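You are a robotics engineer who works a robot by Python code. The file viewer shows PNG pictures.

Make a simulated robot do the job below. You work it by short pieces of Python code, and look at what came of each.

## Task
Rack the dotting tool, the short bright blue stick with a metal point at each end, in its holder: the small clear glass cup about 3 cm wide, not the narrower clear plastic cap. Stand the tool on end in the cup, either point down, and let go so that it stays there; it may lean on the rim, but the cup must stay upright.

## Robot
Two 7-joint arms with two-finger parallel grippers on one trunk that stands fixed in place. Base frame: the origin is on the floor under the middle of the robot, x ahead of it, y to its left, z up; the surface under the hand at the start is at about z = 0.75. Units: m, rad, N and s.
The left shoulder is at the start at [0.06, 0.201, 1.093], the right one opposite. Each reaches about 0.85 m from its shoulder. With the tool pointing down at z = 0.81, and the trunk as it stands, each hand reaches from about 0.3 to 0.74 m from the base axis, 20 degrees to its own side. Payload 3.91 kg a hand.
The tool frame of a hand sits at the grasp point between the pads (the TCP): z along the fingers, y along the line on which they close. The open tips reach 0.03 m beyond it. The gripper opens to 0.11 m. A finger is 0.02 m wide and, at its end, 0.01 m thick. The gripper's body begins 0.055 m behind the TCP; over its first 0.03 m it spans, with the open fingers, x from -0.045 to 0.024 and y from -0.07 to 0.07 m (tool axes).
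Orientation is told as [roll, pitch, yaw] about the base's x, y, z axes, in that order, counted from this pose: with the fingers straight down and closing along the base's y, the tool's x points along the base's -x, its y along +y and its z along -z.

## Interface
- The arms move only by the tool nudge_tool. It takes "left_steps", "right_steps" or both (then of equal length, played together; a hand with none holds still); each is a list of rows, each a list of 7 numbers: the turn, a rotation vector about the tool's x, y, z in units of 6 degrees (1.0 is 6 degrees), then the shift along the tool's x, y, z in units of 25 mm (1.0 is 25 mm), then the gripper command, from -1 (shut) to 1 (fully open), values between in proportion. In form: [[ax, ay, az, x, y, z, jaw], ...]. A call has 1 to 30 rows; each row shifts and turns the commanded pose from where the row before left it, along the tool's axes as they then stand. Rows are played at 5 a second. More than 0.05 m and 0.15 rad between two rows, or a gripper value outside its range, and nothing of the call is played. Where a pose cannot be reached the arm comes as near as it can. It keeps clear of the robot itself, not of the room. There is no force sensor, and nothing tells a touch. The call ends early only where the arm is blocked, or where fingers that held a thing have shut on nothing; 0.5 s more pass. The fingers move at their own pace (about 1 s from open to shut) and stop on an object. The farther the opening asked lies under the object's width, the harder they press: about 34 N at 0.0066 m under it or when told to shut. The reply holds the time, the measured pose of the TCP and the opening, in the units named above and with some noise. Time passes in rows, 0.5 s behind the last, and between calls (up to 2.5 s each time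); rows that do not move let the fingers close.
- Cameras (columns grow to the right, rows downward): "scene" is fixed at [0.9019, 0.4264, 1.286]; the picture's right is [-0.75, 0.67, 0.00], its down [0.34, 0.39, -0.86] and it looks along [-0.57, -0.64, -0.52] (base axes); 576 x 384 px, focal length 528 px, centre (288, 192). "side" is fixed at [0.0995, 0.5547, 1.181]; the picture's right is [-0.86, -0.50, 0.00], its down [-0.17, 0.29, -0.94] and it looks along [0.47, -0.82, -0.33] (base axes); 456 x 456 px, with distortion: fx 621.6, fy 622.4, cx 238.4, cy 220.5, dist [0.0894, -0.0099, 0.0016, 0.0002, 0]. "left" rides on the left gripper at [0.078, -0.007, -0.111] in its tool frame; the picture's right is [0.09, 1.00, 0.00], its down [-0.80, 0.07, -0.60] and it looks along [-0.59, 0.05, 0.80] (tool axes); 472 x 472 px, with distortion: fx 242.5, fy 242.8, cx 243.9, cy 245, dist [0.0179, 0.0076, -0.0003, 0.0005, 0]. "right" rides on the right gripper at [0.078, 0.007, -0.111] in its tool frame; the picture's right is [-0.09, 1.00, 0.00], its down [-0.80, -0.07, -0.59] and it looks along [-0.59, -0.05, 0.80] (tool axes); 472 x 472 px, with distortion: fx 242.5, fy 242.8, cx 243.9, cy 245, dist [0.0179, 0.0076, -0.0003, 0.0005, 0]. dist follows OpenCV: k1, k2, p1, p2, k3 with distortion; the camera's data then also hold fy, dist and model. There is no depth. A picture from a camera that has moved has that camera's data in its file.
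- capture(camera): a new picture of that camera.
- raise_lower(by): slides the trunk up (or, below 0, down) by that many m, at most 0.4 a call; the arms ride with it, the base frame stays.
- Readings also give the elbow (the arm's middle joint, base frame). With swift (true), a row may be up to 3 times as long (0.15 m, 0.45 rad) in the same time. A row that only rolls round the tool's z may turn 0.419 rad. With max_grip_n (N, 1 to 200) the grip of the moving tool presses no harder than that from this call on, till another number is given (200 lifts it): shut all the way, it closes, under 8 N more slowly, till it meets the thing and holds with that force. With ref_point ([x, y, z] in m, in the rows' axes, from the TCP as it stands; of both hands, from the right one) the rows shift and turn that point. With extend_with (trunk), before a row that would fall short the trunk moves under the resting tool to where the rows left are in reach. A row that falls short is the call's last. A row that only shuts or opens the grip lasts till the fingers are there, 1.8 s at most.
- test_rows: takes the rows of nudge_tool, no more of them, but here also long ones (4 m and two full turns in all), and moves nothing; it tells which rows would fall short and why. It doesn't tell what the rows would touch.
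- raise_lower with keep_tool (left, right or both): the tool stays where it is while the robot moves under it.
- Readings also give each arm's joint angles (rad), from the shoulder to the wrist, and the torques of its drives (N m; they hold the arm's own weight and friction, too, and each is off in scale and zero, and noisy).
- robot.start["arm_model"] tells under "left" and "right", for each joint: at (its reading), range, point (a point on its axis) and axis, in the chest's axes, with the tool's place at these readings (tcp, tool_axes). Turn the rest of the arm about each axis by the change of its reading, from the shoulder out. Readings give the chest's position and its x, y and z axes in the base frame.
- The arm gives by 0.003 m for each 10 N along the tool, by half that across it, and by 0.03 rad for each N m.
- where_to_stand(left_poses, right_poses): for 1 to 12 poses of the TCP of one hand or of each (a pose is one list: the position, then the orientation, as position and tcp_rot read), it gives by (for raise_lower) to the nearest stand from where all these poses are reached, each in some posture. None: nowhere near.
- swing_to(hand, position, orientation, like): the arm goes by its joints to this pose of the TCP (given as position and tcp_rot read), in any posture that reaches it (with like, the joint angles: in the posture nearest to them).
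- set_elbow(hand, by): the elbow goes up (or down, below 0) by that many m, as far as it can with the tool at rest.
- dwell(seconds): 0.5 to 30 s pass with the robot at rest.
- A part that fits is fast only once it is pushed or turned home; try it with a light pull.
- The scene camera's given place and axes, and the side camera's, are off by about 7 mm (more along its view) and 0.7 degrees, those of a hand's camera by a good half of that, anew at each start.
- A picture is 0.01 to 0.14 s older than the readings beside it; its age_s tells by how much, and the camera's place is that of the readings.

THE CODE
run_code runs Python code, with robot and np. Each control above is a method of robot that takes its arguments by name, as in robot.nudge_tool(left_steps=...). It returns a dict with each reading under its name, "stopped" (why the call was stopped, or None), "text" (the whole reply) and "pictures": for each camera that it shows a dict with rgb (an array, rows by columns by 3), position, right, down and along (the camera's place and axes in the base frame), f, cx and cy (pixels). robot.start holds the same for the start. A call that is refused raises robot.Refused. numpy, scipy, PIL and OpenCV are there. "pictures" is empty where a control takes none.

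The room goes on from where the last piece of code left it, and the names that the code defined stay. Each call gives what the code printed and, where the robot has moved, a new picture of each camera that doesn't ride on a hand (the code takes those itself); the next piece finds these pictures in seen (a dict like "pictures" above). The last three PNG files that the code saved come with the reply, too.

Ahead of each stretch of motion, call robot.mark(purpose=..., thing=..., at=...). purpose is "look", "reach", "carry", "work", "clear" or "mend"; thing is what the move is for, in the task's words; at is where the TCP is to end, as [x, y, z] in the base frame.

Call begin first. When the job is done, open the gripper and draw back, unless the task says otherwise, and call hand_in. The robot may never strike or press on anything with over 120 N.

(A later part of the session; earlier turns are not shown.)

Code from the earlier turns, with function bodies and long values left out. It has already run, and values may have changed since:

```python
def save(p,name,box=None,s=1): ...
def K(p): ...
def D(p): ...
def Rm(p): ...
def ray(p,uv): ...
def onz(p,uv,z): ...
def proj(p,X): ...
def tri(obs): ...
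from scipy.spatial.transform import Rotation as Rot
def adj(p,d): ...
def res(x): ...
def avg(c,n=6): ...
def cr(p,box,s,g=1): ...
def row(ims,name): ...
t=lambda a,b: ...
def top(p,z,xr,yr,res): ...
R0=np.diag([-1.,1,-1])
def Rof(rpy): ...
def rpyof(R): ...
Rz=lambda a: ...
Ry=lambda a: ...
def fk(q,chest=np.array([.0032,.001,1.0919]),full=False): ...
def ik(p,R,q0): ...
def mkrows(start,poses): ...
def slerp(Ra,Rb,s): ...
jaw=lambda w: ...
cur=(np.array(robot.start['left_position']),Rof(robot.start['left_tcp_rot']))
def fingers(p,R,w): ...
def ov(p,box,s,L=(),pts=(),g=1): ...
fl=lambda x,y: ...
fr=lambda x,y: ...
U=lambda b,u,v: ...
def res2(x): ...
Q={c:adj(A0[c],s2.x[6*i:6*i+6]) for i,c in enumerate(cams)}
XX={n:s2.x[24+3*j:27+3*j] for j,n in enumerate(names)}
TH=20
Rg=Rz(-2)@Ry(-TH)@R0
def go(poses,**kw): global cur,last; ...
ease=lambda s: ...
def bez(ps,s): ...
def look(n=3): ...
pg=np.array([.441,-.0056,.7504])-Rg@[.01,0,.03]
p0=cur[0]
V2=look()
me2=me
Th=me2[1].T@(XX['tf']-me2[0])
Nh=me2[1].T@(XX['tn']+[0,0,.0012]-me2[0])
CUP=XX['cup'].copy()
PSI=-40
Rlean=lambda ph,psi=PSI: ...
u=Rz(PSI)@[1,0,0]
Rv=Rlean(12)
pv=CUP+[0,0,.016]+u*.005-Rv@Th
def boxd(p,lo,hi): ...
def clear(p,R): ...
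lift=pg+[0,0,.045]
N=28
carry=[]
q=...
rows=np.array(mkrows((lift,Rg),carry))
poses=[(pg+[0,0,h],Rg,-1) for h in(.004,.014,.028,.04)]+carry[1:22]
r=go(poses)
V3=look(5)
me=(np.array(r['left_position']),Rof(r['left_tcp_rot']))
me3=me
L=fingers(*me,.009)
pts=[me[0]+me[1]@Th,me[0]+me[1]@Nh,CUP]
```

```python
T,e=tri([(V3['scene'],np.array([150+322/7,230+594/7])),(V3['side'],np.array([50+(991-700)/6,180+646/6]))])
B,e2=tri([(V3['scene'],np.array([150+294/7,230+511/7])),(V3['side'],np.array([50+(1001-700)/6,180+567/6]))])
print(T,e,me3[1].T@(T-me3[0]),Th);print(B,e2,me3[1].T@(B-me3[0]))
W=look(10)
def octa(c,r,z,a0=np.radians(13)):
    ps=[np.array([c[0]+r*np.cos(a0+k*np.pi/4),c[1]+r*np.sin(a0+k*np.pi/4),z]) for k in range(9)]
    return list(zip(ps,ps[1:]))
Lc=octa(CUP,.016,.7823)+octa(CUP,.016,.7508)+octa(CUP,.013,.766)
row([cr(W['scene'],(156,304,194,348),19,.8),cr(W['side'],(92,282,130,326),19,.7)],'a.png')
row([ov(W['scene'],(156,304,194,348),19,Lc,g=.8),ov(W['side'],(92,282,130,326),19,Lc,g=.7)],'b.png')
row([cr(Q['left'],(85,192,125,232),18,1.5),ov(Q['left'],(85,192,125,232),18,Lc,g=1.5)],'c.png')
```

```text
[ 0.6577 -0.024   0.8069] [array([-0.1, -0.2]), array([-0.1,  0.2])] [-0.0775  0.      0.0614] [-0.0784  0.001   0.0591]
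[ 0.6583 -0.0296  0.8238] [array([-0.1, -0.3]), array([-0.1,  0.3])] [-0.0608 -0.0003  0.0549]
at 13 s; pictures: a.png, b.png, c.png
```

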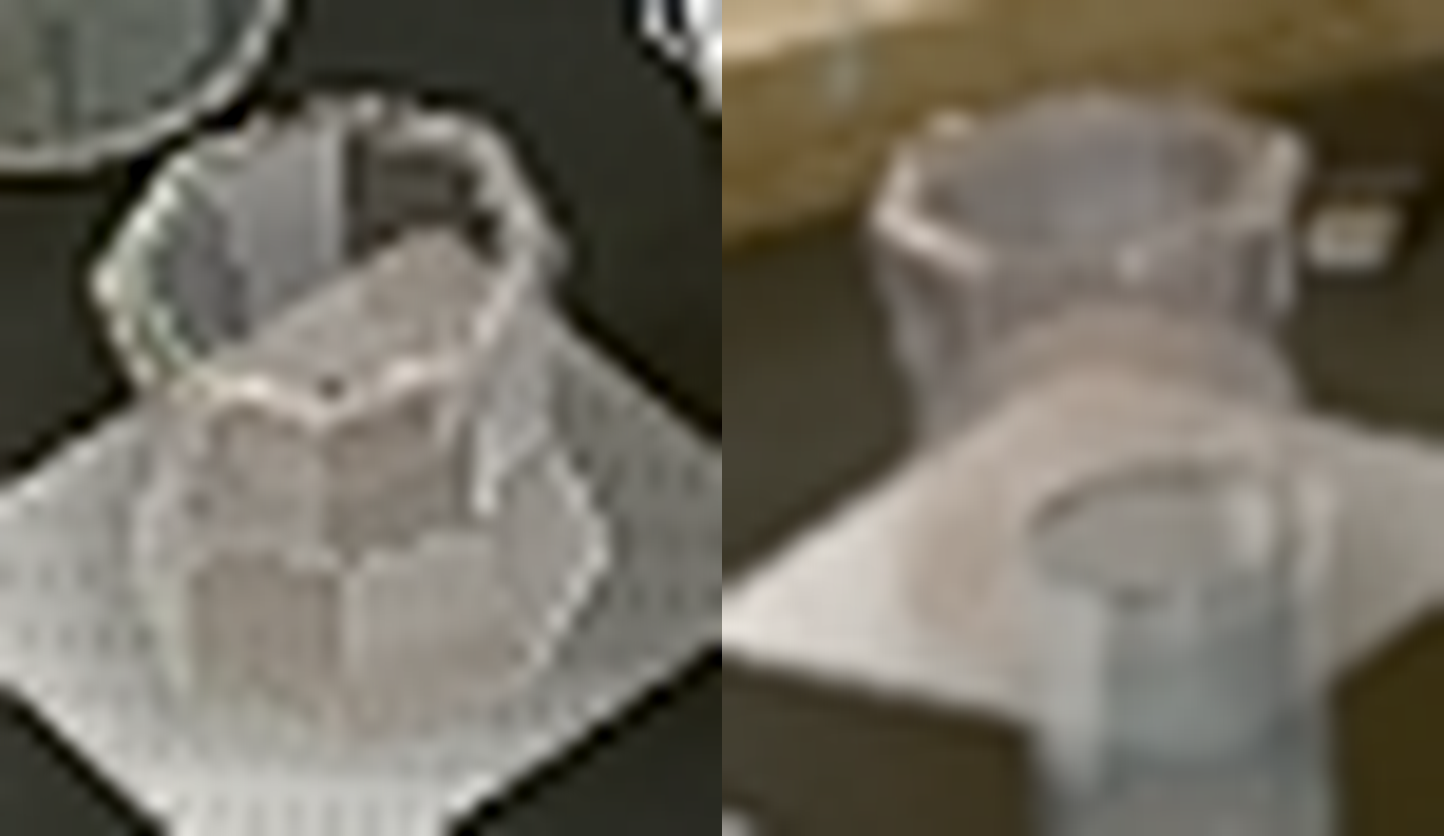

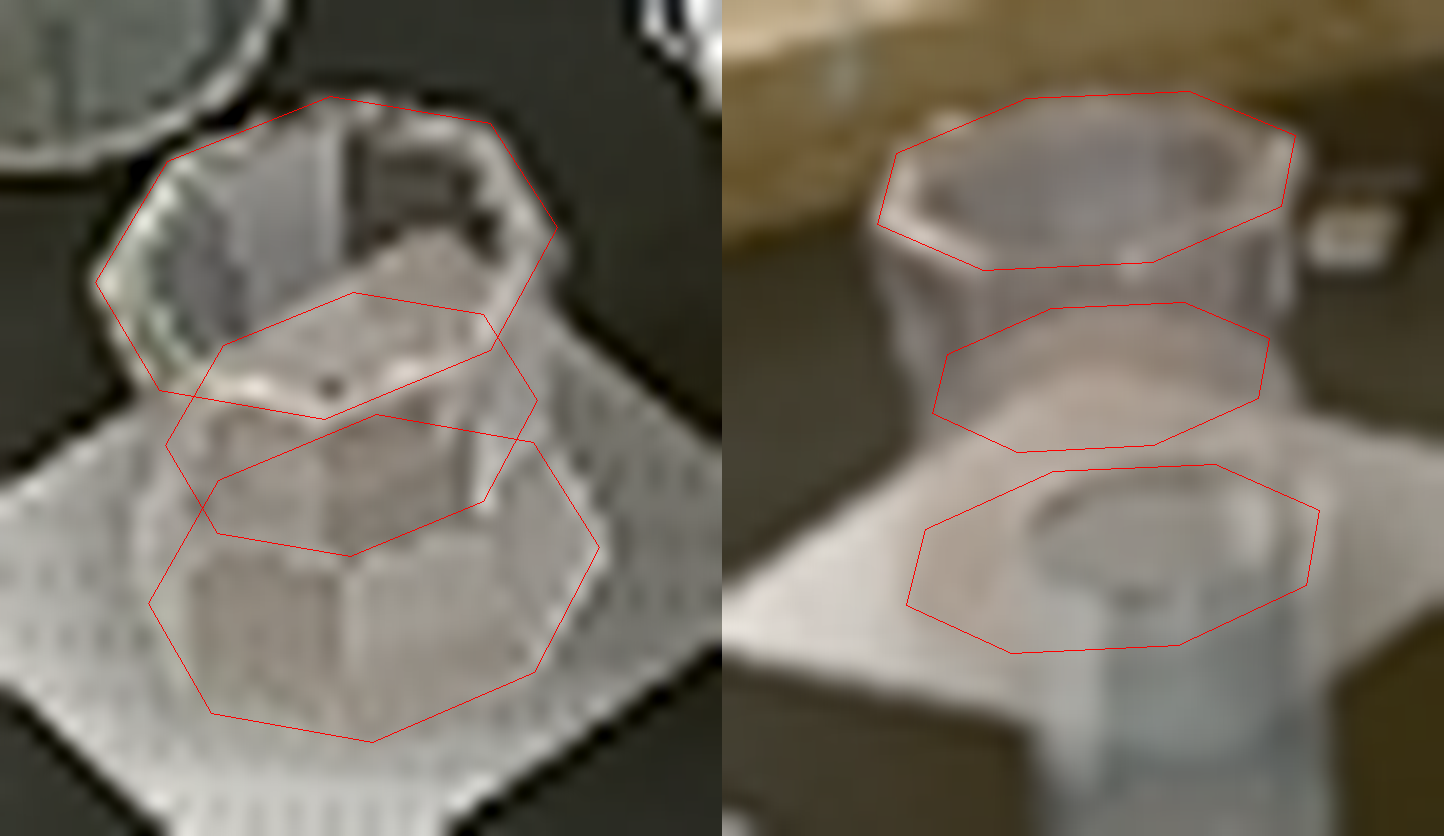

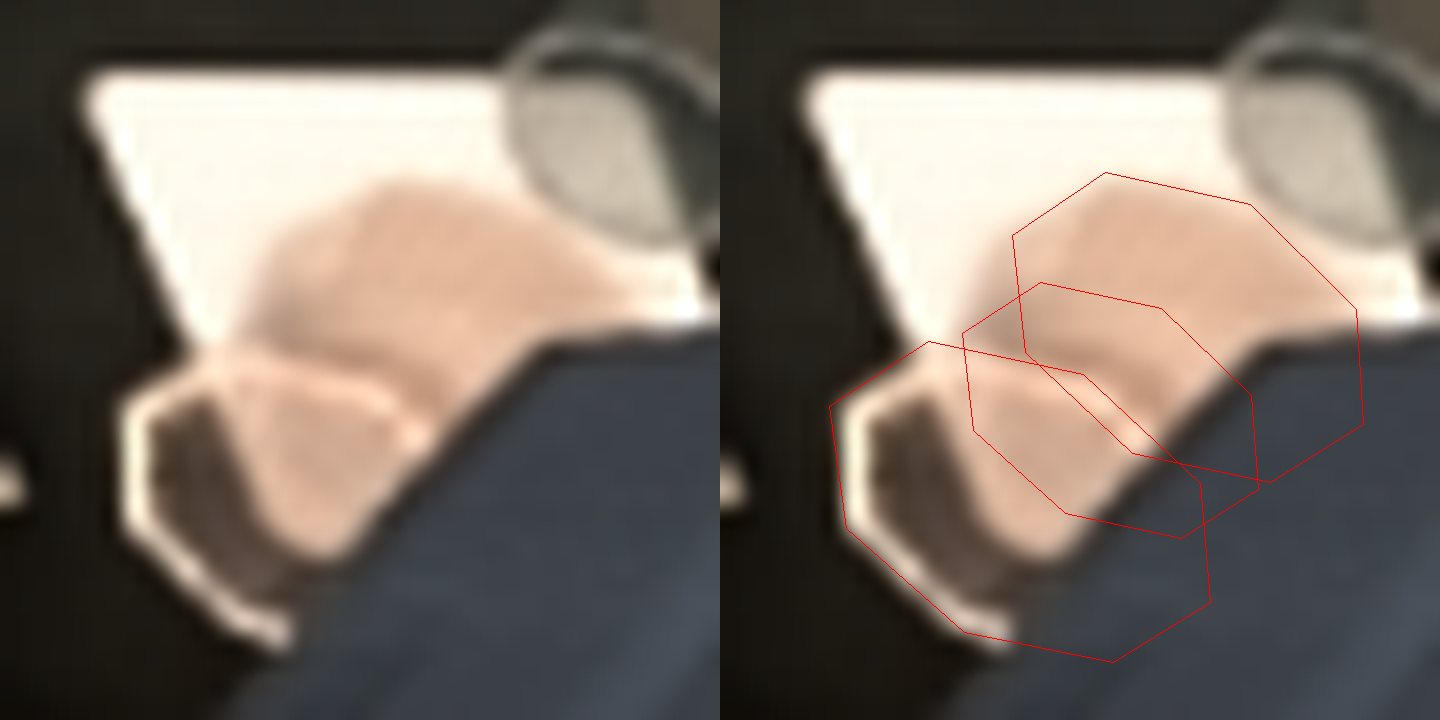

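```python
Th=me3[1].T@(T-me3[0]);Bh=me3[1].T@(B-me3[0])
PSI=-34;u=Rz(PSI)@[1,0,0];vv=Rz(PSI)@[0,1,0]
pose=lambda al,z,ph,lat=0:(np.array([CUP[0],CUP[1],z])+u*al+vv*lat-Rlean(ph,PSI)@Th,Rlean(ph,PSI))
def bclear(p,R):
    o=[]
    for z,rad in[(.871,.007),(.858,.009),(.848,.013),(.83,.016),(.81,.016)]:
        c=R.T@(np.array([.658,-.126,z])-p)
        o.append(min(boxd(c,(-.026,-.07,-.11),(.026,.07,-.055)),boxd(c,(-.012,-.032,-.055),(.012,.032,.03)))-rad)
    return round(min(o),3)
for a in[(.002,.785,12),(-.003,.755,12),(-.008,.756,30),(-.008,.766,45)]:print(a,bclear(*pose(*a)))
cur=me3
p1,R1=pose(.002,.784,12)
N=10;poses=[];T1=p1+R1@Th
for i in range(1,N+1):
    e=ease(i/N);R=slerp(cur[1],R1,e);poses.append((bez([T,T1+[0,0,.026]+u*.004,T1],e)-R@Th,R,-1))
print([ (bclear(p,R),p+R@Th) for p,R,j in poses])
robot.mark(purpose='carry',thing='dotting tool',at=[float(v) for v in p1])
r=go(poses)
def show(n=3):
    global me,V
    V=look(n);me=(np.array(last['left_position']),Rof(last['left_tcp_rot']))
    pts=[me[0]+me[1]@k for k in(Th,Bh,Nh)];d=pts[0]-CUP
    print('tip along',d@u,'lat',d@vv,'z',pts[0][2])
    row([ov(V['scene'],(135,255,205,350),10,[],pts,g=.8),ov(V['side'],(80,235,145,330),10,[],pts,g=.7)],'a.png')
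    row([cr(V3['left'],(220,155,280,280),7),cr(V['left'],(220,155,280,280),7)],'b.png')
show()
```

```text
(0.002, 0.785, 12) 0.02
(-0.003, 0.755, 12) 0.016
(-0.008, 0.756, 30) 0.012
(-0.008, 0.766, 45) 0.013
[(np.float64(0.049), array([ 0.6587, -0.0263,  0.807 ])), (np.float64(0.044), array([ 0.6612, -0.0322,  0.8072])), (np.float64(0.037), array([ 0.6645, -0.04  ,  0.8069])), (np.float64(0.03), array([ 0.6678, -0.048 ,  0.8055])), (np.float64(0.025), array([ 0.6705, -0.0548,  0.8027])), (np.float64(0.021), array([ 0.6722, -0.0597,  0.7987])), (np.float64(0.02), array([ 0.6729, -0.0625,  0.7939])), (np.float64(0.02), array([ 0.673 , -0.0635,  0.7891])), (np.float64(0.02), array([ 0.6727, -0.0636,  0.7854])), (np.float64(0.02), array([ 0.6725, -0.0635,  0.784 ]))]
stopped None t 15.2 pos [0.664, -0.0579, 0.8817] err [ 0.0006 -0.0005 -0.0006] roterr [ 0.0025 -0.0506  0.1528] w 0.006
[0.061, 1.285, 0.492, 1.41, 0.349, -0.358, 1.899] [-5.98, -11.6, 5.9, -2.44, -0.37, -0.2, -0.1] [0.3844, 0.256, 1.1763] [0.0021, 0.0001, 1.093]
tip along 0.002819683921117878 lat -1.9840396746716406e-05 z 0.7834444520065077
at 15 s; pictures: scene, side, a.png, b.png
```

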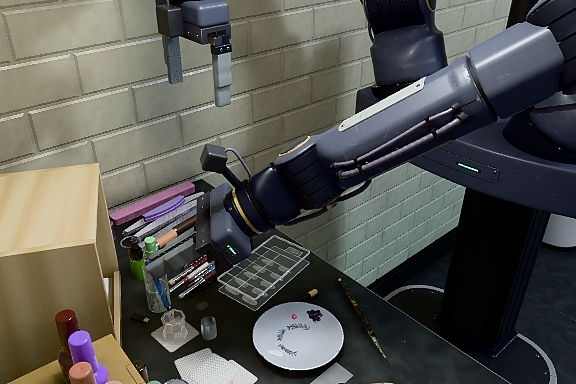

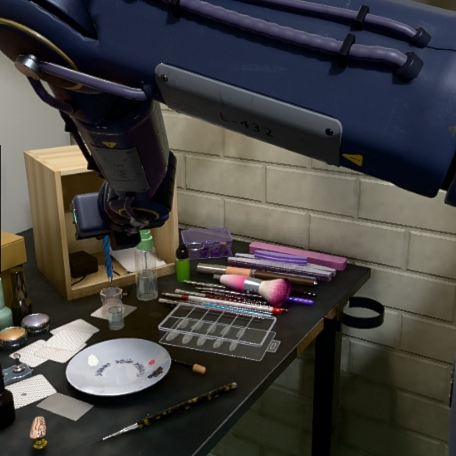

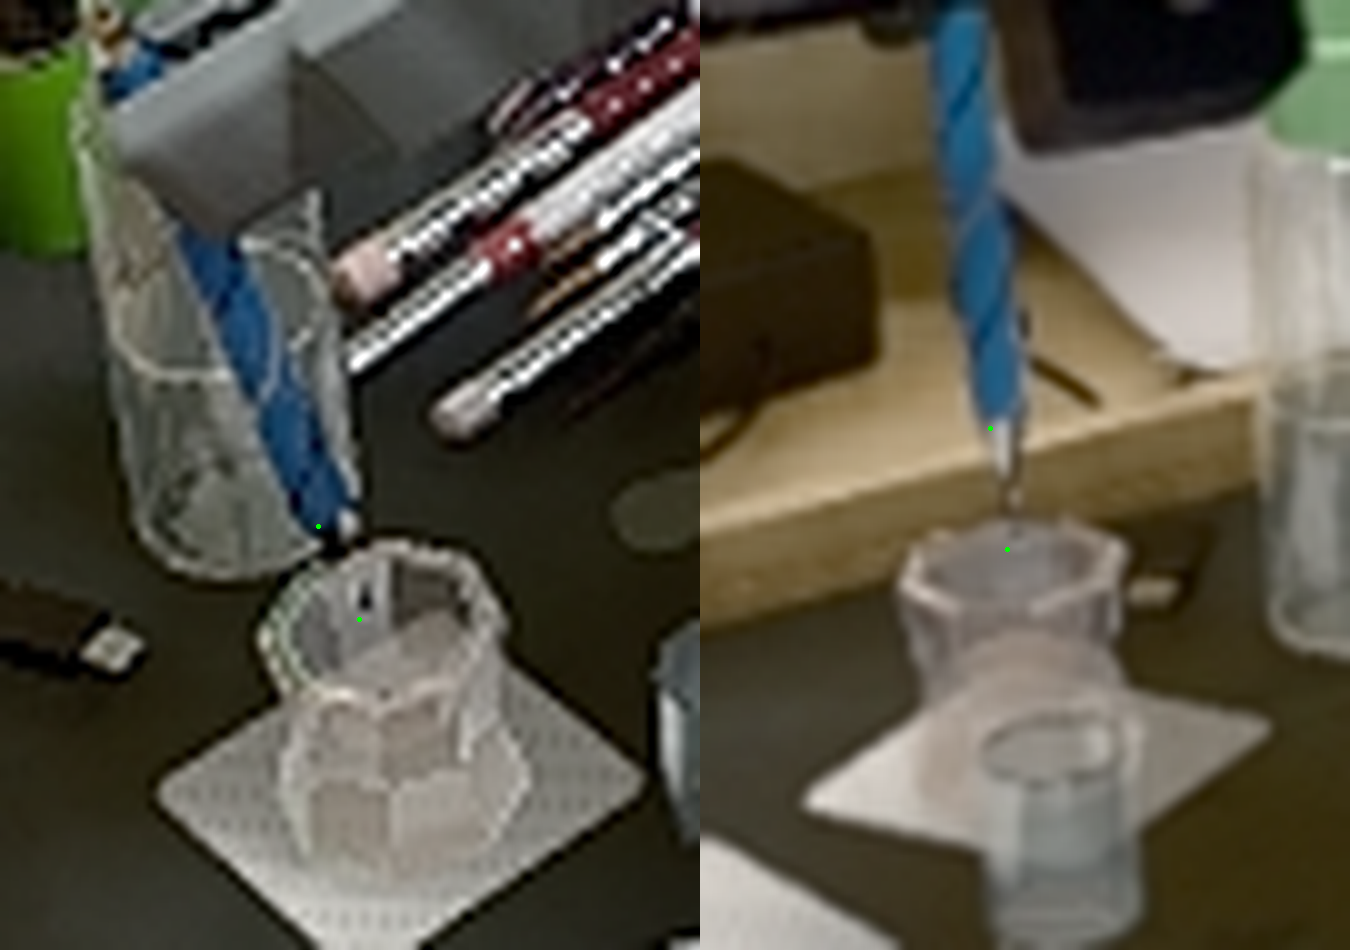

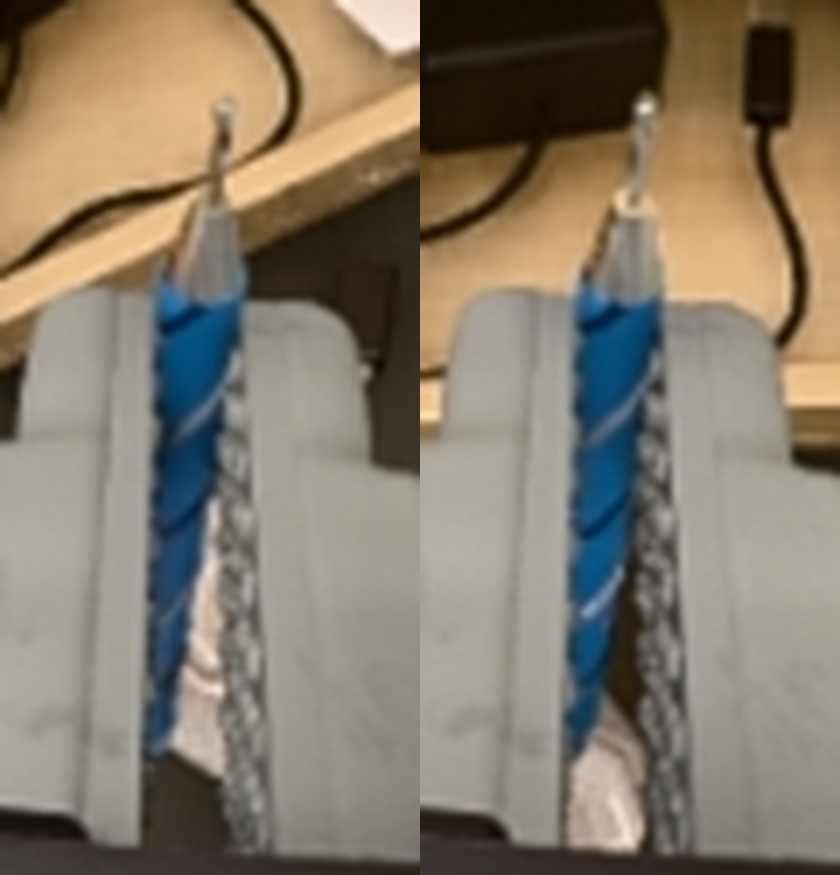

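```python
V4=V
B2,e2=tri([(V['scene'],np.array([135+32.7,255+51.8])),(V['side'],np.array([80+30.0,235+42.0]))])
dB=me[1].T@(B2-me[0])-Bh;print(dB,e2)
Th=Th+dB*.8;Bh=Bh+dB*.8;Nh=Nh+dB*.8
cur=me
p1,R1=pose(-.002,.7635,12)
robot.mark(purpose='carry',thing='dotting tool',at=[float(v) for v in p1])
N=7;p0,Ra=cur
r=go([(p0+(p1-p0)*ease(i/N),slerp(Ra,R1,ease(i/N)),-1) for i in range(1,N+1)],max_grip_n=3)
show()
```

```text
[ 0.0004  0.0009 -0.0014] [array([-0.1, -0.4]), array([-0.1,  0.3])]
stopped None t 16.9 pos [0.6614, -0.0543, 0.8622] err [0.0002 0.0007 0.0013] roterr [ 0.0596 -0.0204 -0.4288] w 0.006
[0.103, 1.333, 0.52, 1.403, 0.288, -0.368, 1.894] [-5.41, -11.14, 6.19, -2.16, -0.4, -0.26, -0.05] [0.385, 0.2579, 1.1576] [0.0021, 0.0001, 1.093]
tip along -0.002232641950059125 lat 0.000730728689395748 z 0.7648025596854726
at 17 s; pictures: scene, side, a.png, b.png
```

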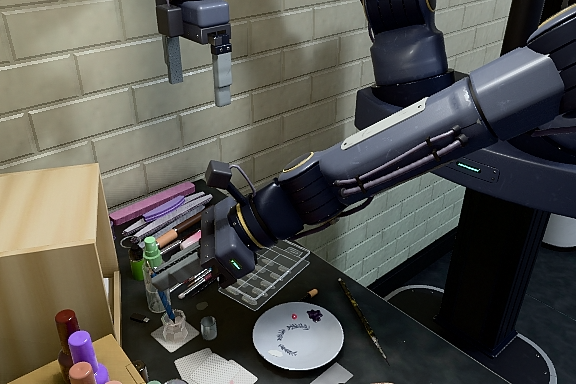

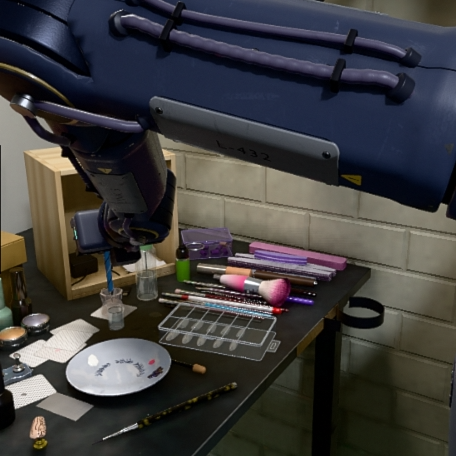

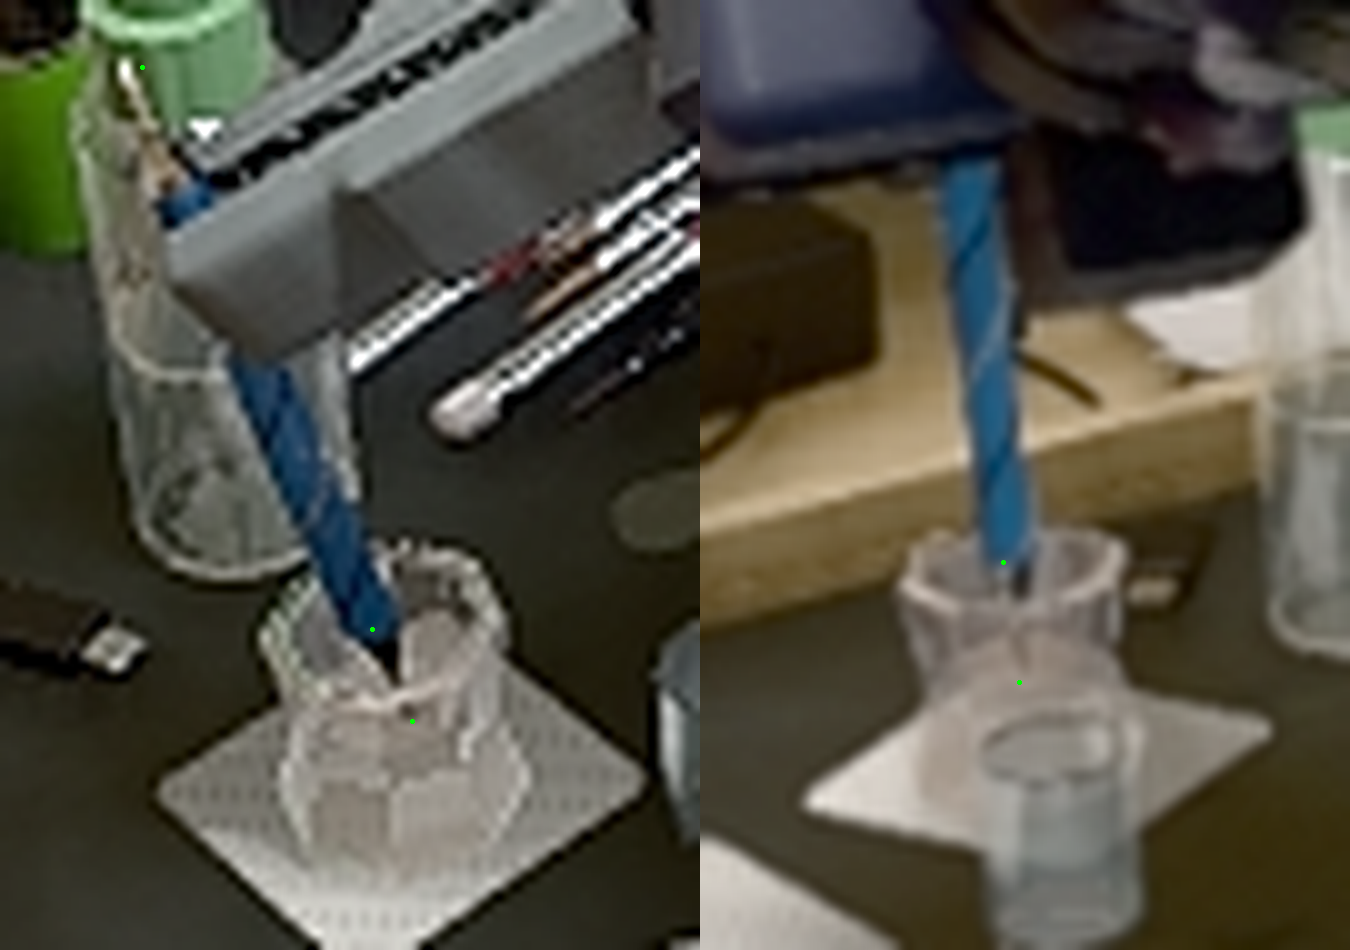

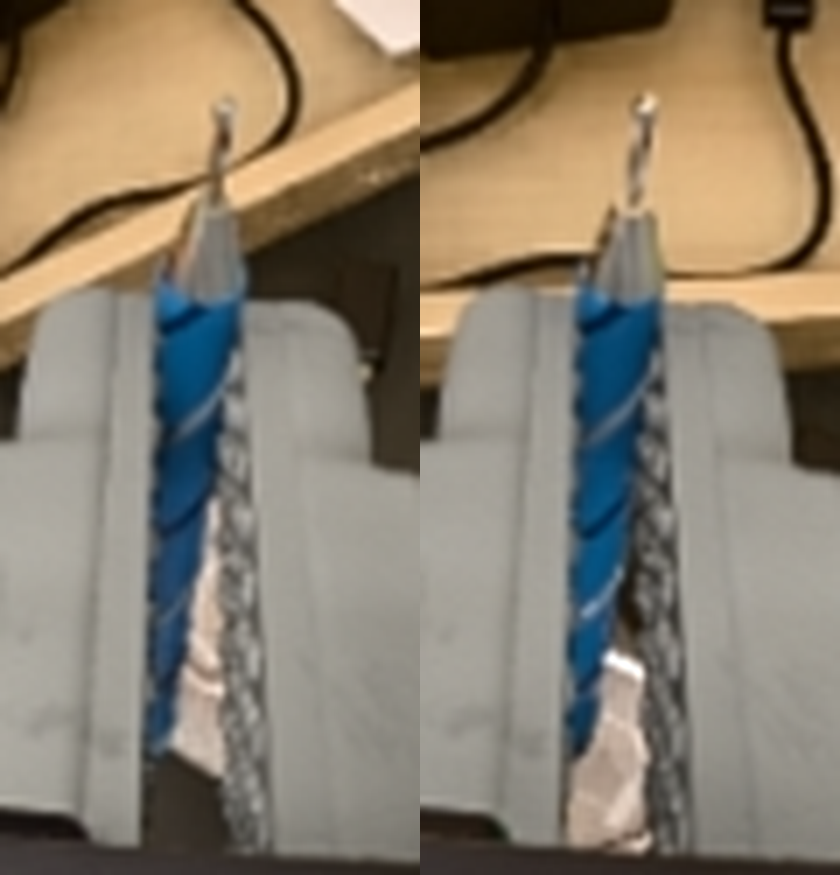

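```python
V5=V
def to(p1,R1,N,j=-1,**kw):
    p0,Ra=cur
    return go([(p0+(p1-p0)*ease(i/N),slerp(Ra,R1,ease(i/N)),j) for i in range(1,N+1)],**kw)
p1,R1=pose(-.003,.7575,12)
robot.mark(purpose='carry',thing='dotting tool',at=[float(v) for v in p1])
r=to(p1,R1,4)
show()
```

```text
stopped None t 18.1 pos [0.6613, -0.0554, 0.8615] err [ 0.001  -0.001   0.0066] roterr [-0.2616 -0.7031 -0.3479] w 0.006
[0.115, 1.347, 0.536, 1.4, 0.264, -0.379, 1.894] [-3.01, -7.38, 3.13, 0.08, 0.12, 0.19, -0.03] [0.3876, 0.2636, 1.1485] [0.0024, -0.0006, 1.0923]
tip along -0.0004322720704962666 lat -3.06263244765422e-05 z 0.7642416487099911
at 18 s; pictures: scene, side, a.png, b.png
```

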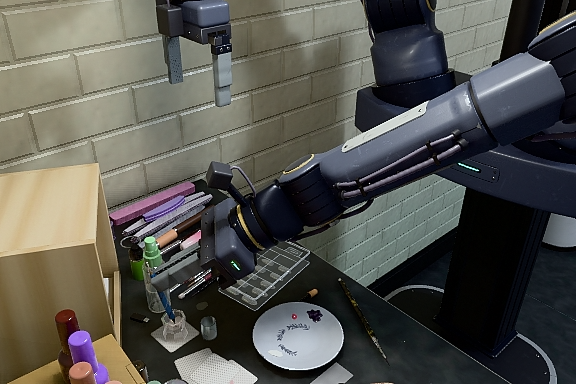

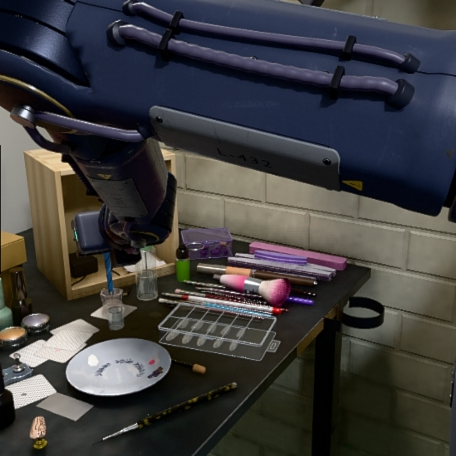

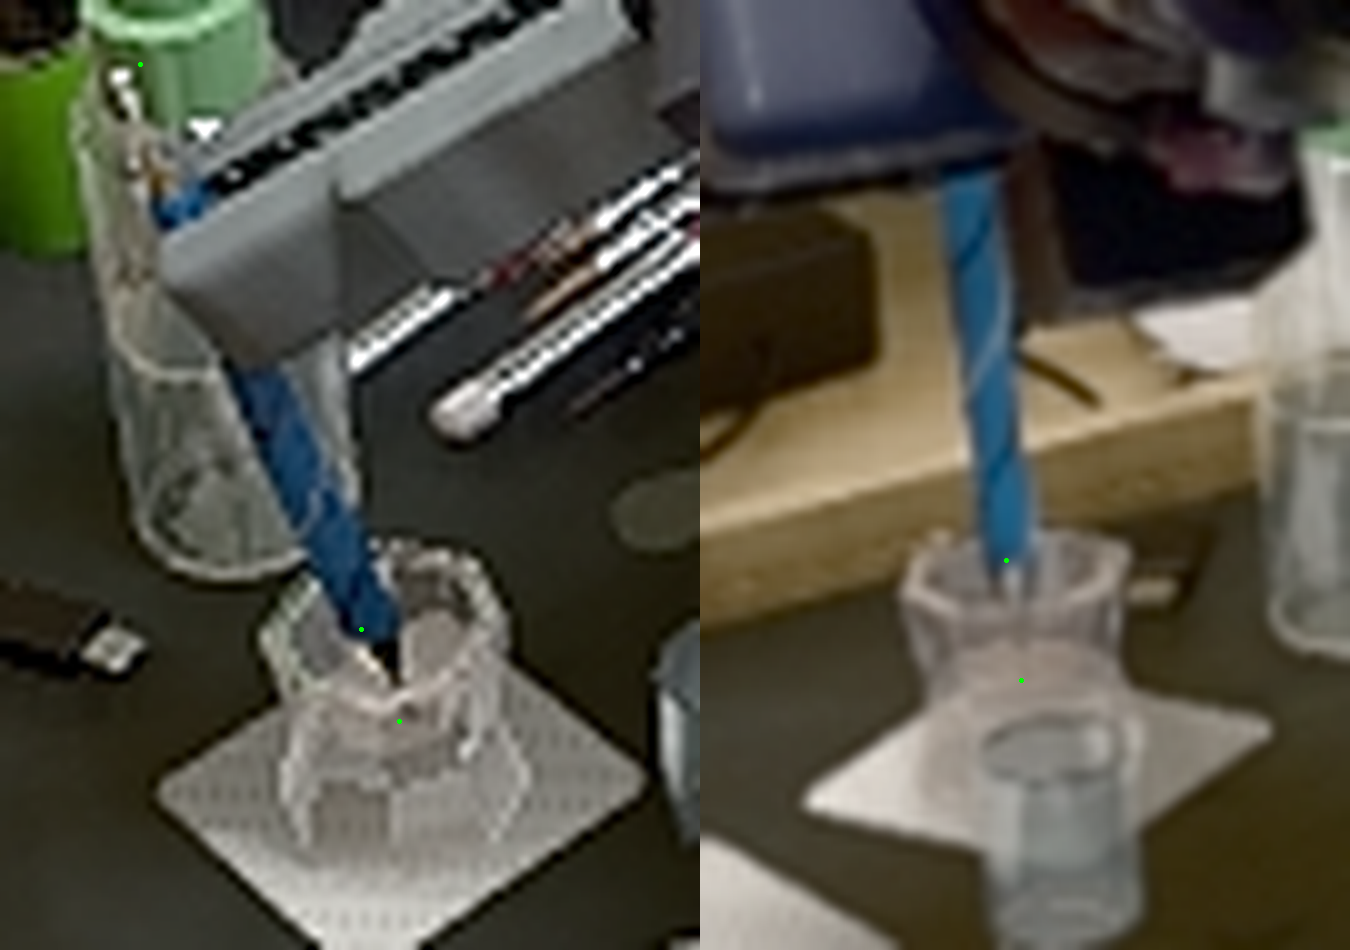

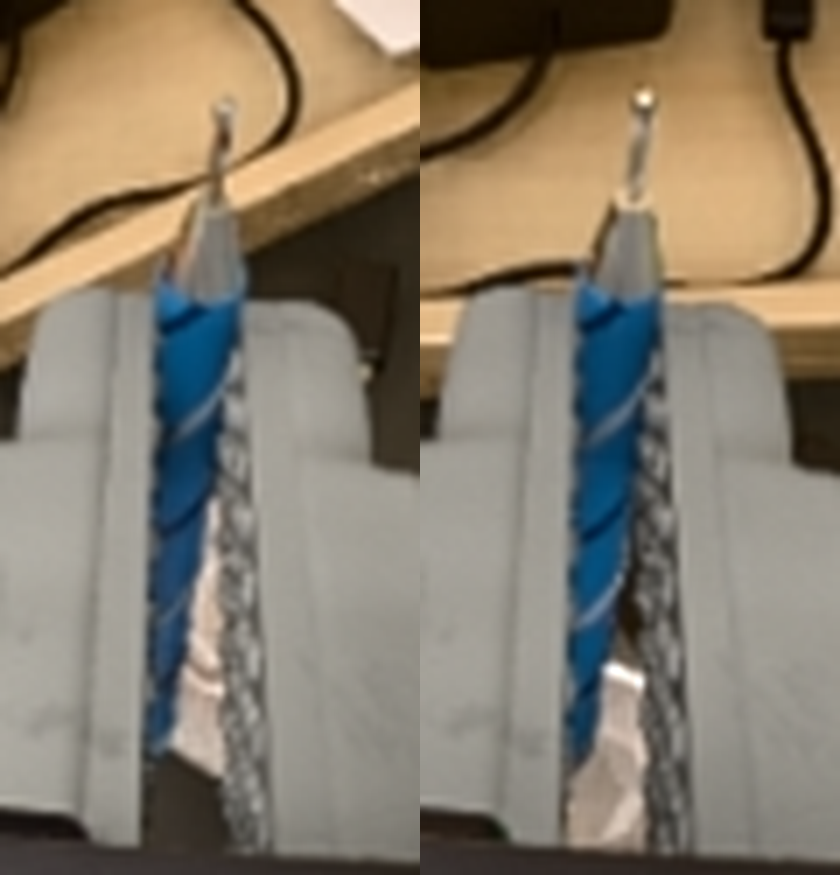

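```python
V6=V
p1,R1=pose(-.007,.7660,34)
robot.mark(purpose='carry',thing='dotting tool',at=[float(v) for v in p1])
poses=[pose(-.003,.7615,12)+(-1,),pose(-.003,.7648,12.2)+(-1,),pose(-.003,.7660,13)+(-1,)]
N=9
for i in range(1,N+1):
    e=ease(i/N)*.6+.4*i/N;poses.append(pose(-.003-.004*e,.7660,13+21*e)+(-1,))
r=go(poses)
def show(n=4):
    global me,V
    V=look(n);me=(np.array(last['left_position']),Rof(last['left_tcp_rot']))
    pts=[me[0]+me[1]@k for k in(Th,Bh,Nh)];d=pts[0]-CUP
    print('tip along',d@u,'lat',d@vv,'z',pts[0][2])
    Lc=octa(CUP,.016,.7823)+octa(CUP,.016,.7508)
    row([ov(V['scene'],(105,260,205,355),8,[],pts,g=.8),ov(V['side'],(75,240,150,335),8,[],pts,g=.7)],'a.png')
    row([cr(V3['left'],(220,155,280,280),7),cr(V['left'],(220,155,340,280),7)],'b.png')
    row([ov(V['scene'],(150,300,196,348),15,Lc,pts,g=.8),ov(V['side'],(88,278,134,326),15,Lc,pts,g=.7)],'c.png')
show()
```

```text
stopped None t 20.9 pos [0.6881, -0.0732, 0.8614] err [ 0.0002 -0.0002  0.0013] roterr [ 0.0869 -0.0371 -0.4587] w 0.006
[-0.579, 1.396, -0.572, 1.012, 0.864, 0.41, 2.307] [-6.14, -12.85, -0.04, -4.41, -0.05, -0.35, 0.02] [0.3386, 0.0493, 1.2111] [0.0036, -0.0026, 1.0936]
tip along -0.0067542405972084675 lat 0.00033413649127868794 z 0.7672941052550819
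at 21 s; pictures: scene, side, a.png, b.png, c.png
```

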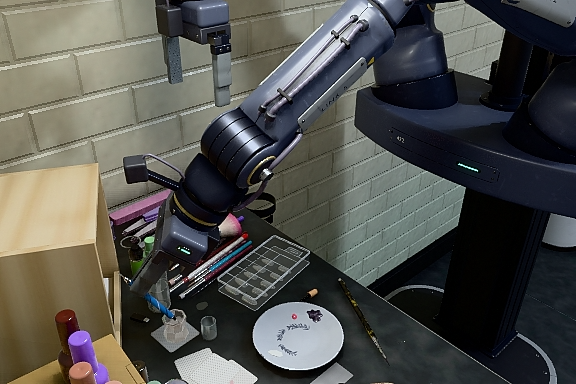

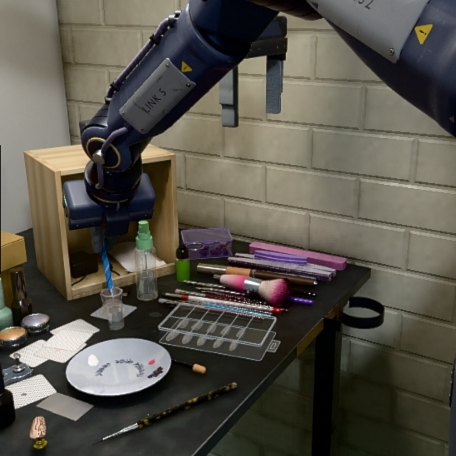

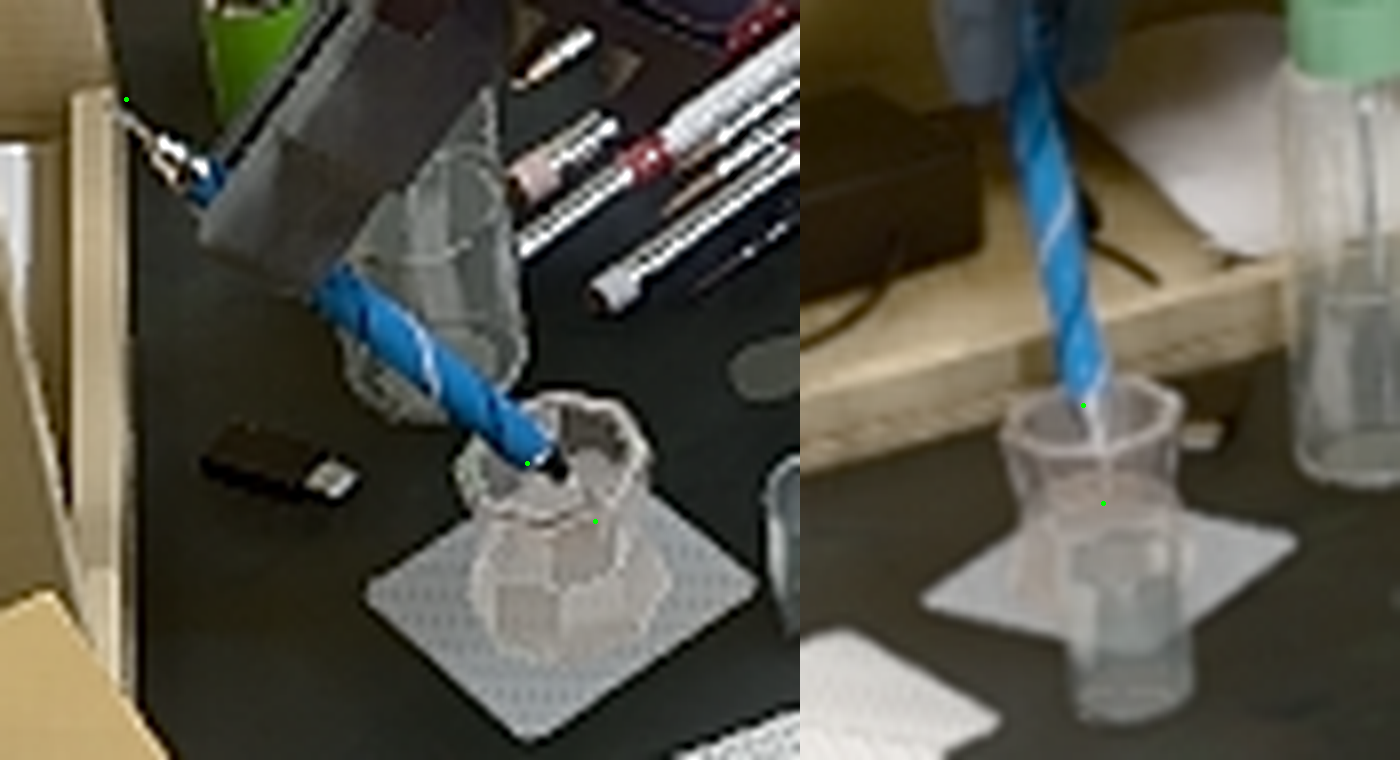

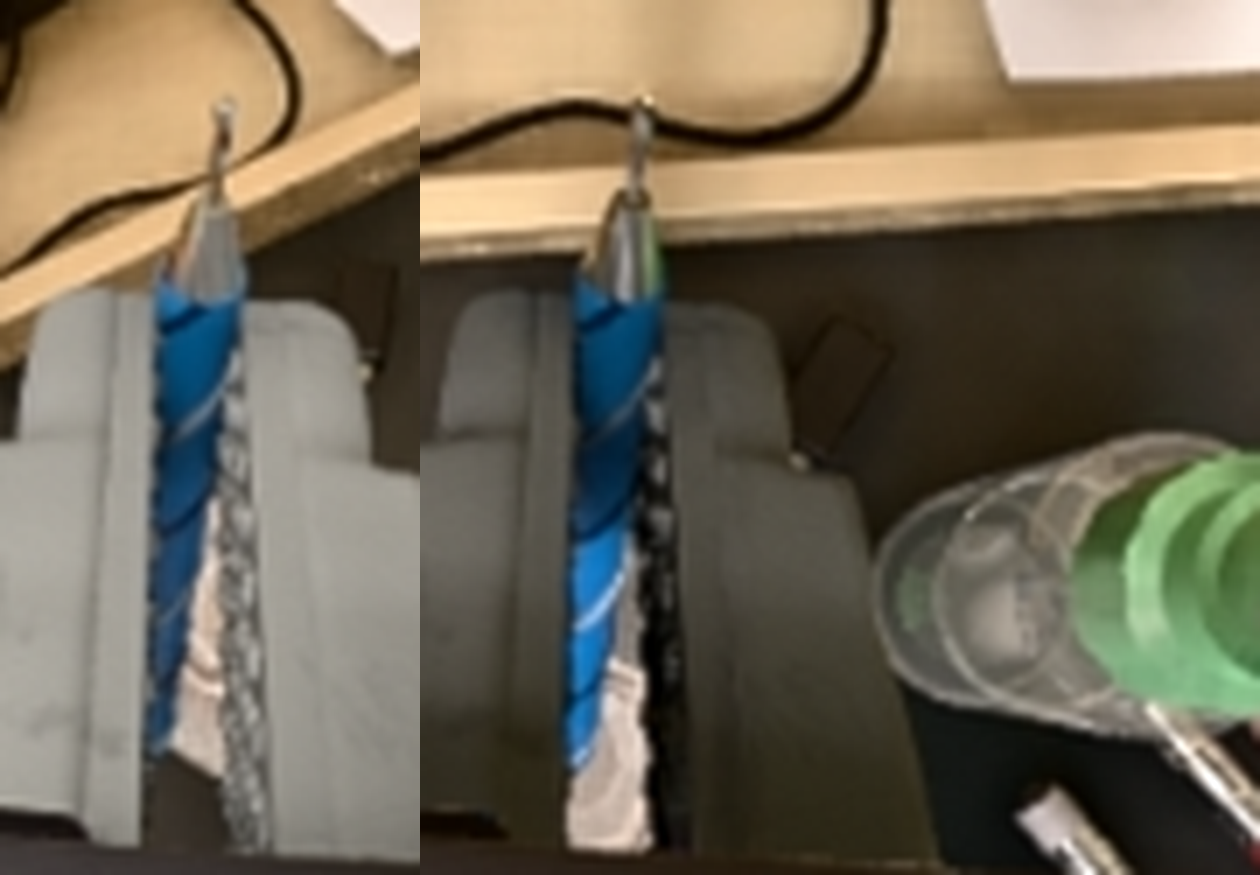

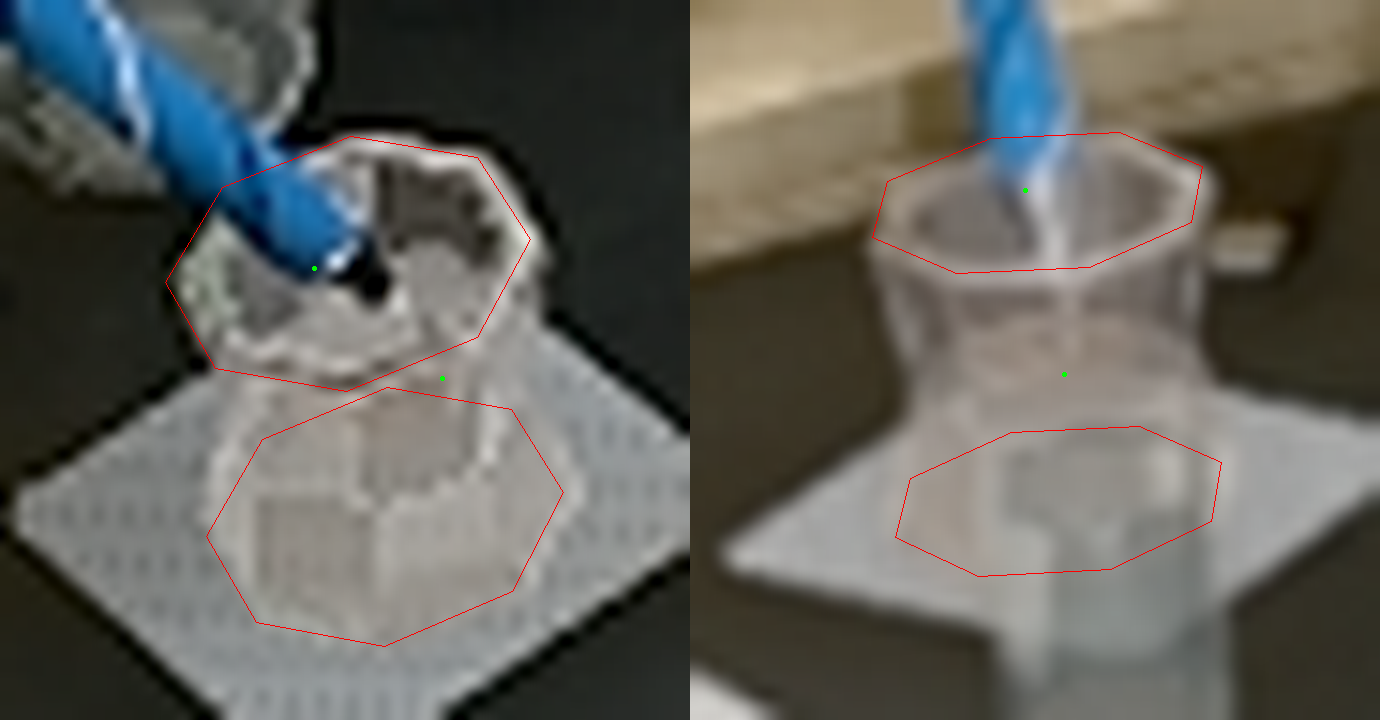

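```python
V7=V
def axis2d(p,box):
    a=p['rgb'][box[1]:box[3],box[0]:box[2]].astype(float)
    w=np.clip((a[...,2]-a[...,0]-20)/(a[...,2]+10)/.45,0,1)*(a[...,2]>55)
    ys,xs=np.mgrid[box[1]:box[3],box[0]:box[2]]+.5
    m=np.array([(w*xs).sum(),(w*ys).sum()])/w.sum();Z=np.stack([xs-m[0],ys-m[1]],-1).reshape(-1,2)
    d=np.linalg.eigh((Z*w.reshape(-1,1)).T@Z)[1][:,1]
    o,a1=ray(p,m-10*d);_,a2=ray(p,m+10*d);n=np.cross(a1,a2);return o,n/np.linalg.norm(n)
def axis3d(V,b1,b2):
    o1,n1=axis2d(V['scene'],b1);o2,n2=axis2d(V['side'],b2);d=np.cross(n1,n2);d*=np.sign(d[2])/np.linalg.norm(d)
    return np.linalg.solve(np.array([n1,n2,[0,0,1]]),[n1@o1,n2@o2,CUP[2]]),d
loc=lambda X:np.array([(X-CUP)@u,(X-CUP)@vv,X[2]])
X,d=axis3d(V,(140,290,178,322),(98,250,118,294));print(loc(X),d@u,d@vv,np.degrees(np.arccos(d[2])))
B3,e=tri([(V['scene'],np.array([150+338/15,300+255/15])),(V['side'],np.array([88+346/15,278+180/15]))]);print(loc(B3),e,'model',loc(me[0]+me[1]@Bh))
print('tip',loc(B3-d*.018))
for nm,VV,a,b in[('V5',V5,(376,630),(1007,564)),('V6',V6,(376,634),(1009,569))]:
    print(nm,loc(tri([(VV['scene'],np.array([135+a[0]/10,255+a[1]/10])),(VV['side'],np.array([80+(b[0]-700)/10,235+b[1]/10]))])[0]))
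row([cr(k['scene'],(156,304,194,348),10,.8) for k in(Q,V5,V6,V7)],'a.png')
row([cr(k['side'],(92,282,130,326),10,.7) for k in(Q,V5,V6,V7)],'b.png')
C2=CUP-u*.001
Lc=octa(C2,.0162,.7823)+octa(C2,.0162,.7508)+octa(C2,.0135,.7823)+octa(C2,.010,.7655)
row([ov(V['left'],(225,235,270,285),14,Lc,[B3,B3-d*.018]),cr(V['left'],(225,235,270,285),14,1.5)],'c.png')
```

```text
[-0.001   0.0001  0.7823] 0.5920095453152865 -0.026548738470133577 36.342052709168
[0.0009 0.0001 0.7838] [array([-0.1, -0.3]), array([-0.1,  0.2])] model [0.003  0.0005 0.7823]
tip [-0.0098  0.0006  0.7693]
V5 [0.0009 0.0006 0.7821]
V6 [0.001  0.0004 0.7811]
at 21 s; pictures: a.png, b.png, c.png
```

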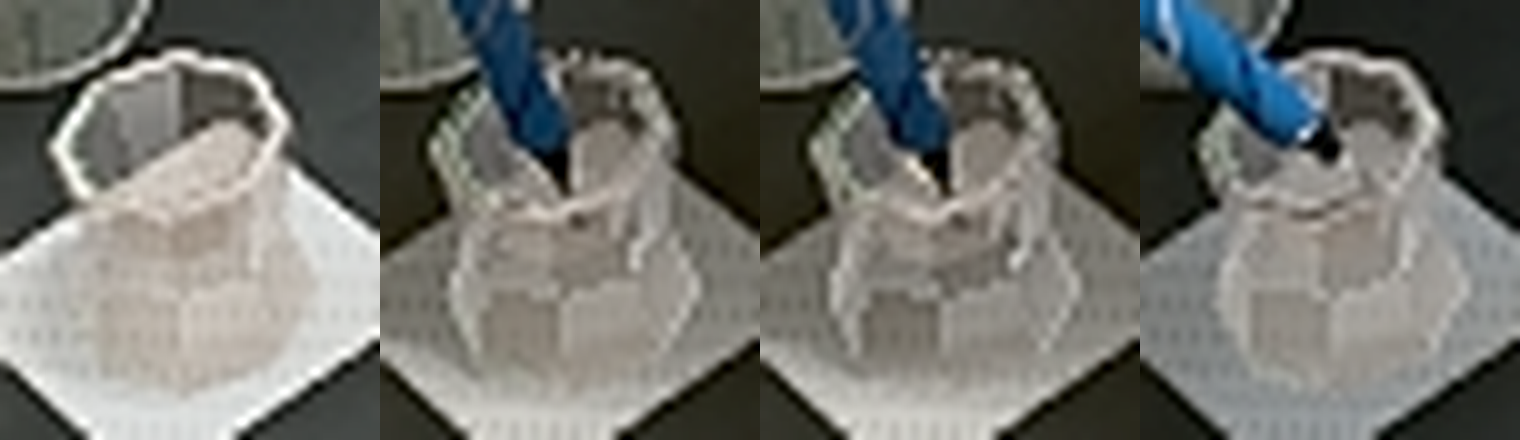

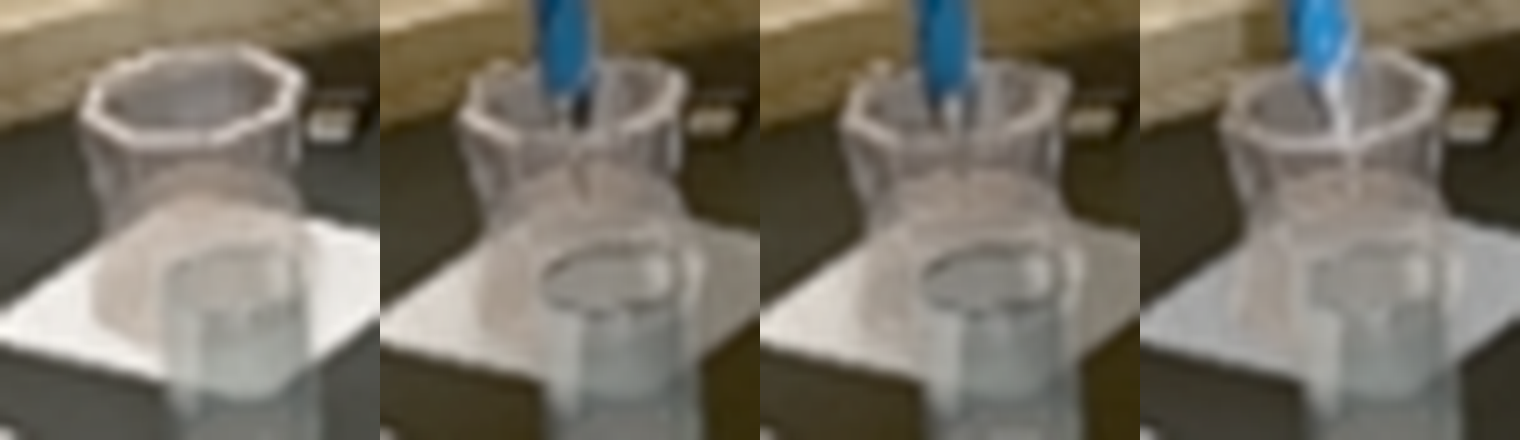

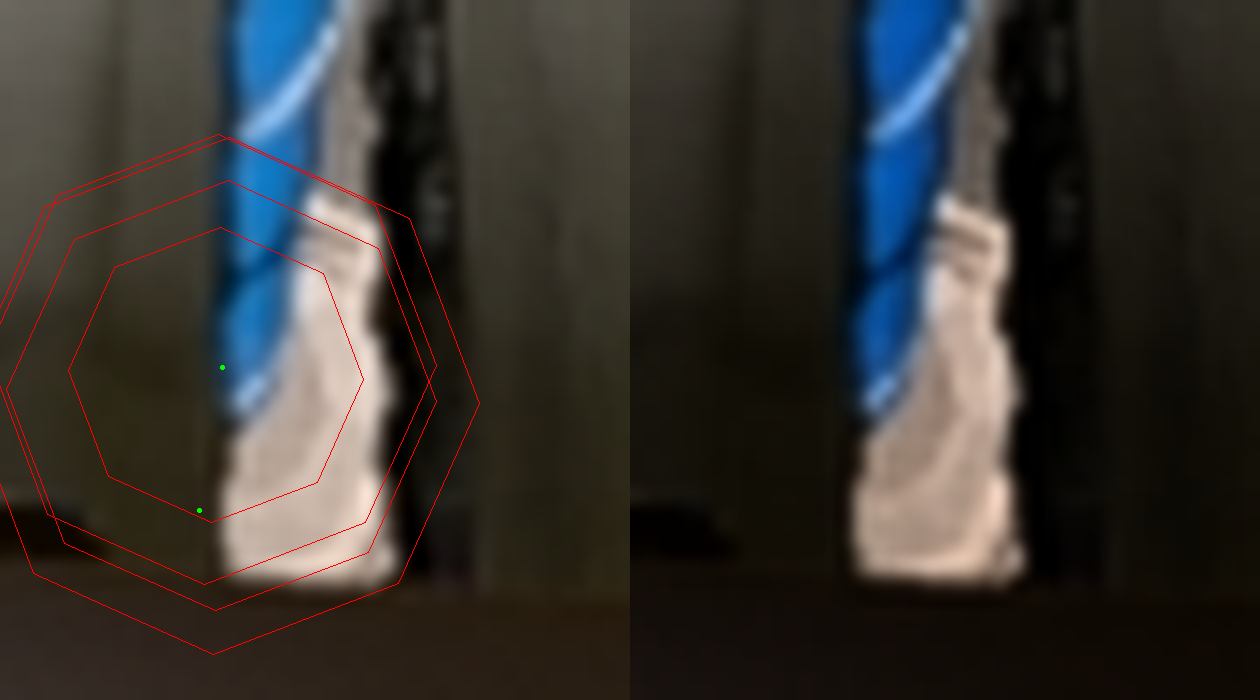

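```python
tipw=B3-d*.018
Th=me[1].T@(tipw-me[0]);Bh=me[1].T@(B3-me[0]);Nh=me[1].T@(tipw+d*.116-me[0])
def rel(dal,dz,dph):
    R=Rot.from_rotvec(vv*np.radians(dph)).as_matrix()@cur[1]
    return cur[0]+cur[1]@Th+u*dal+[0,0,dz]-R@Th,R
p1,R1=rel(.002,-.0041,2.7)
print(bclear(p1,R1))
robot.mark(purpose='carry',thing='dotting tool',at=[float(v) for v in p1])
r=to(p1,R1,5)
show()
X,d=axis3d(V,(138,296,178,326),(98,258,118,298));print(loc(X),d@u,d@vv,np.degrees(np.arccos(d[2])))
```

```text
0.013
stopped None t 22.2 pos [0.6934, -0.0782, 0.8569] err [ 0.0003 -0.0017  0.0024] roterr [ 0.0283 -0.2136 -0.3169] w 0.006
[-0.588, 1.45, -0.641, 0.922, 0.834, 0.499, 2.403] [-5.8, -12.81, 0.06, -4.53, -0.05, -0.28, 0.03] [0.3381, 0.0396, 1.1954] [0.0035, -0.0026, 1.0937]
tip along -0.0066227155831041695 lat -0.0005414380773322539 z 0.7662623735673243
[ 0.0062 -0.0002  0.7823] 0.6156949627720412 -0.013696497594804498 38.01351151704847
at 22 s; pictures: scene, side, a.png, b.png, c.png
```

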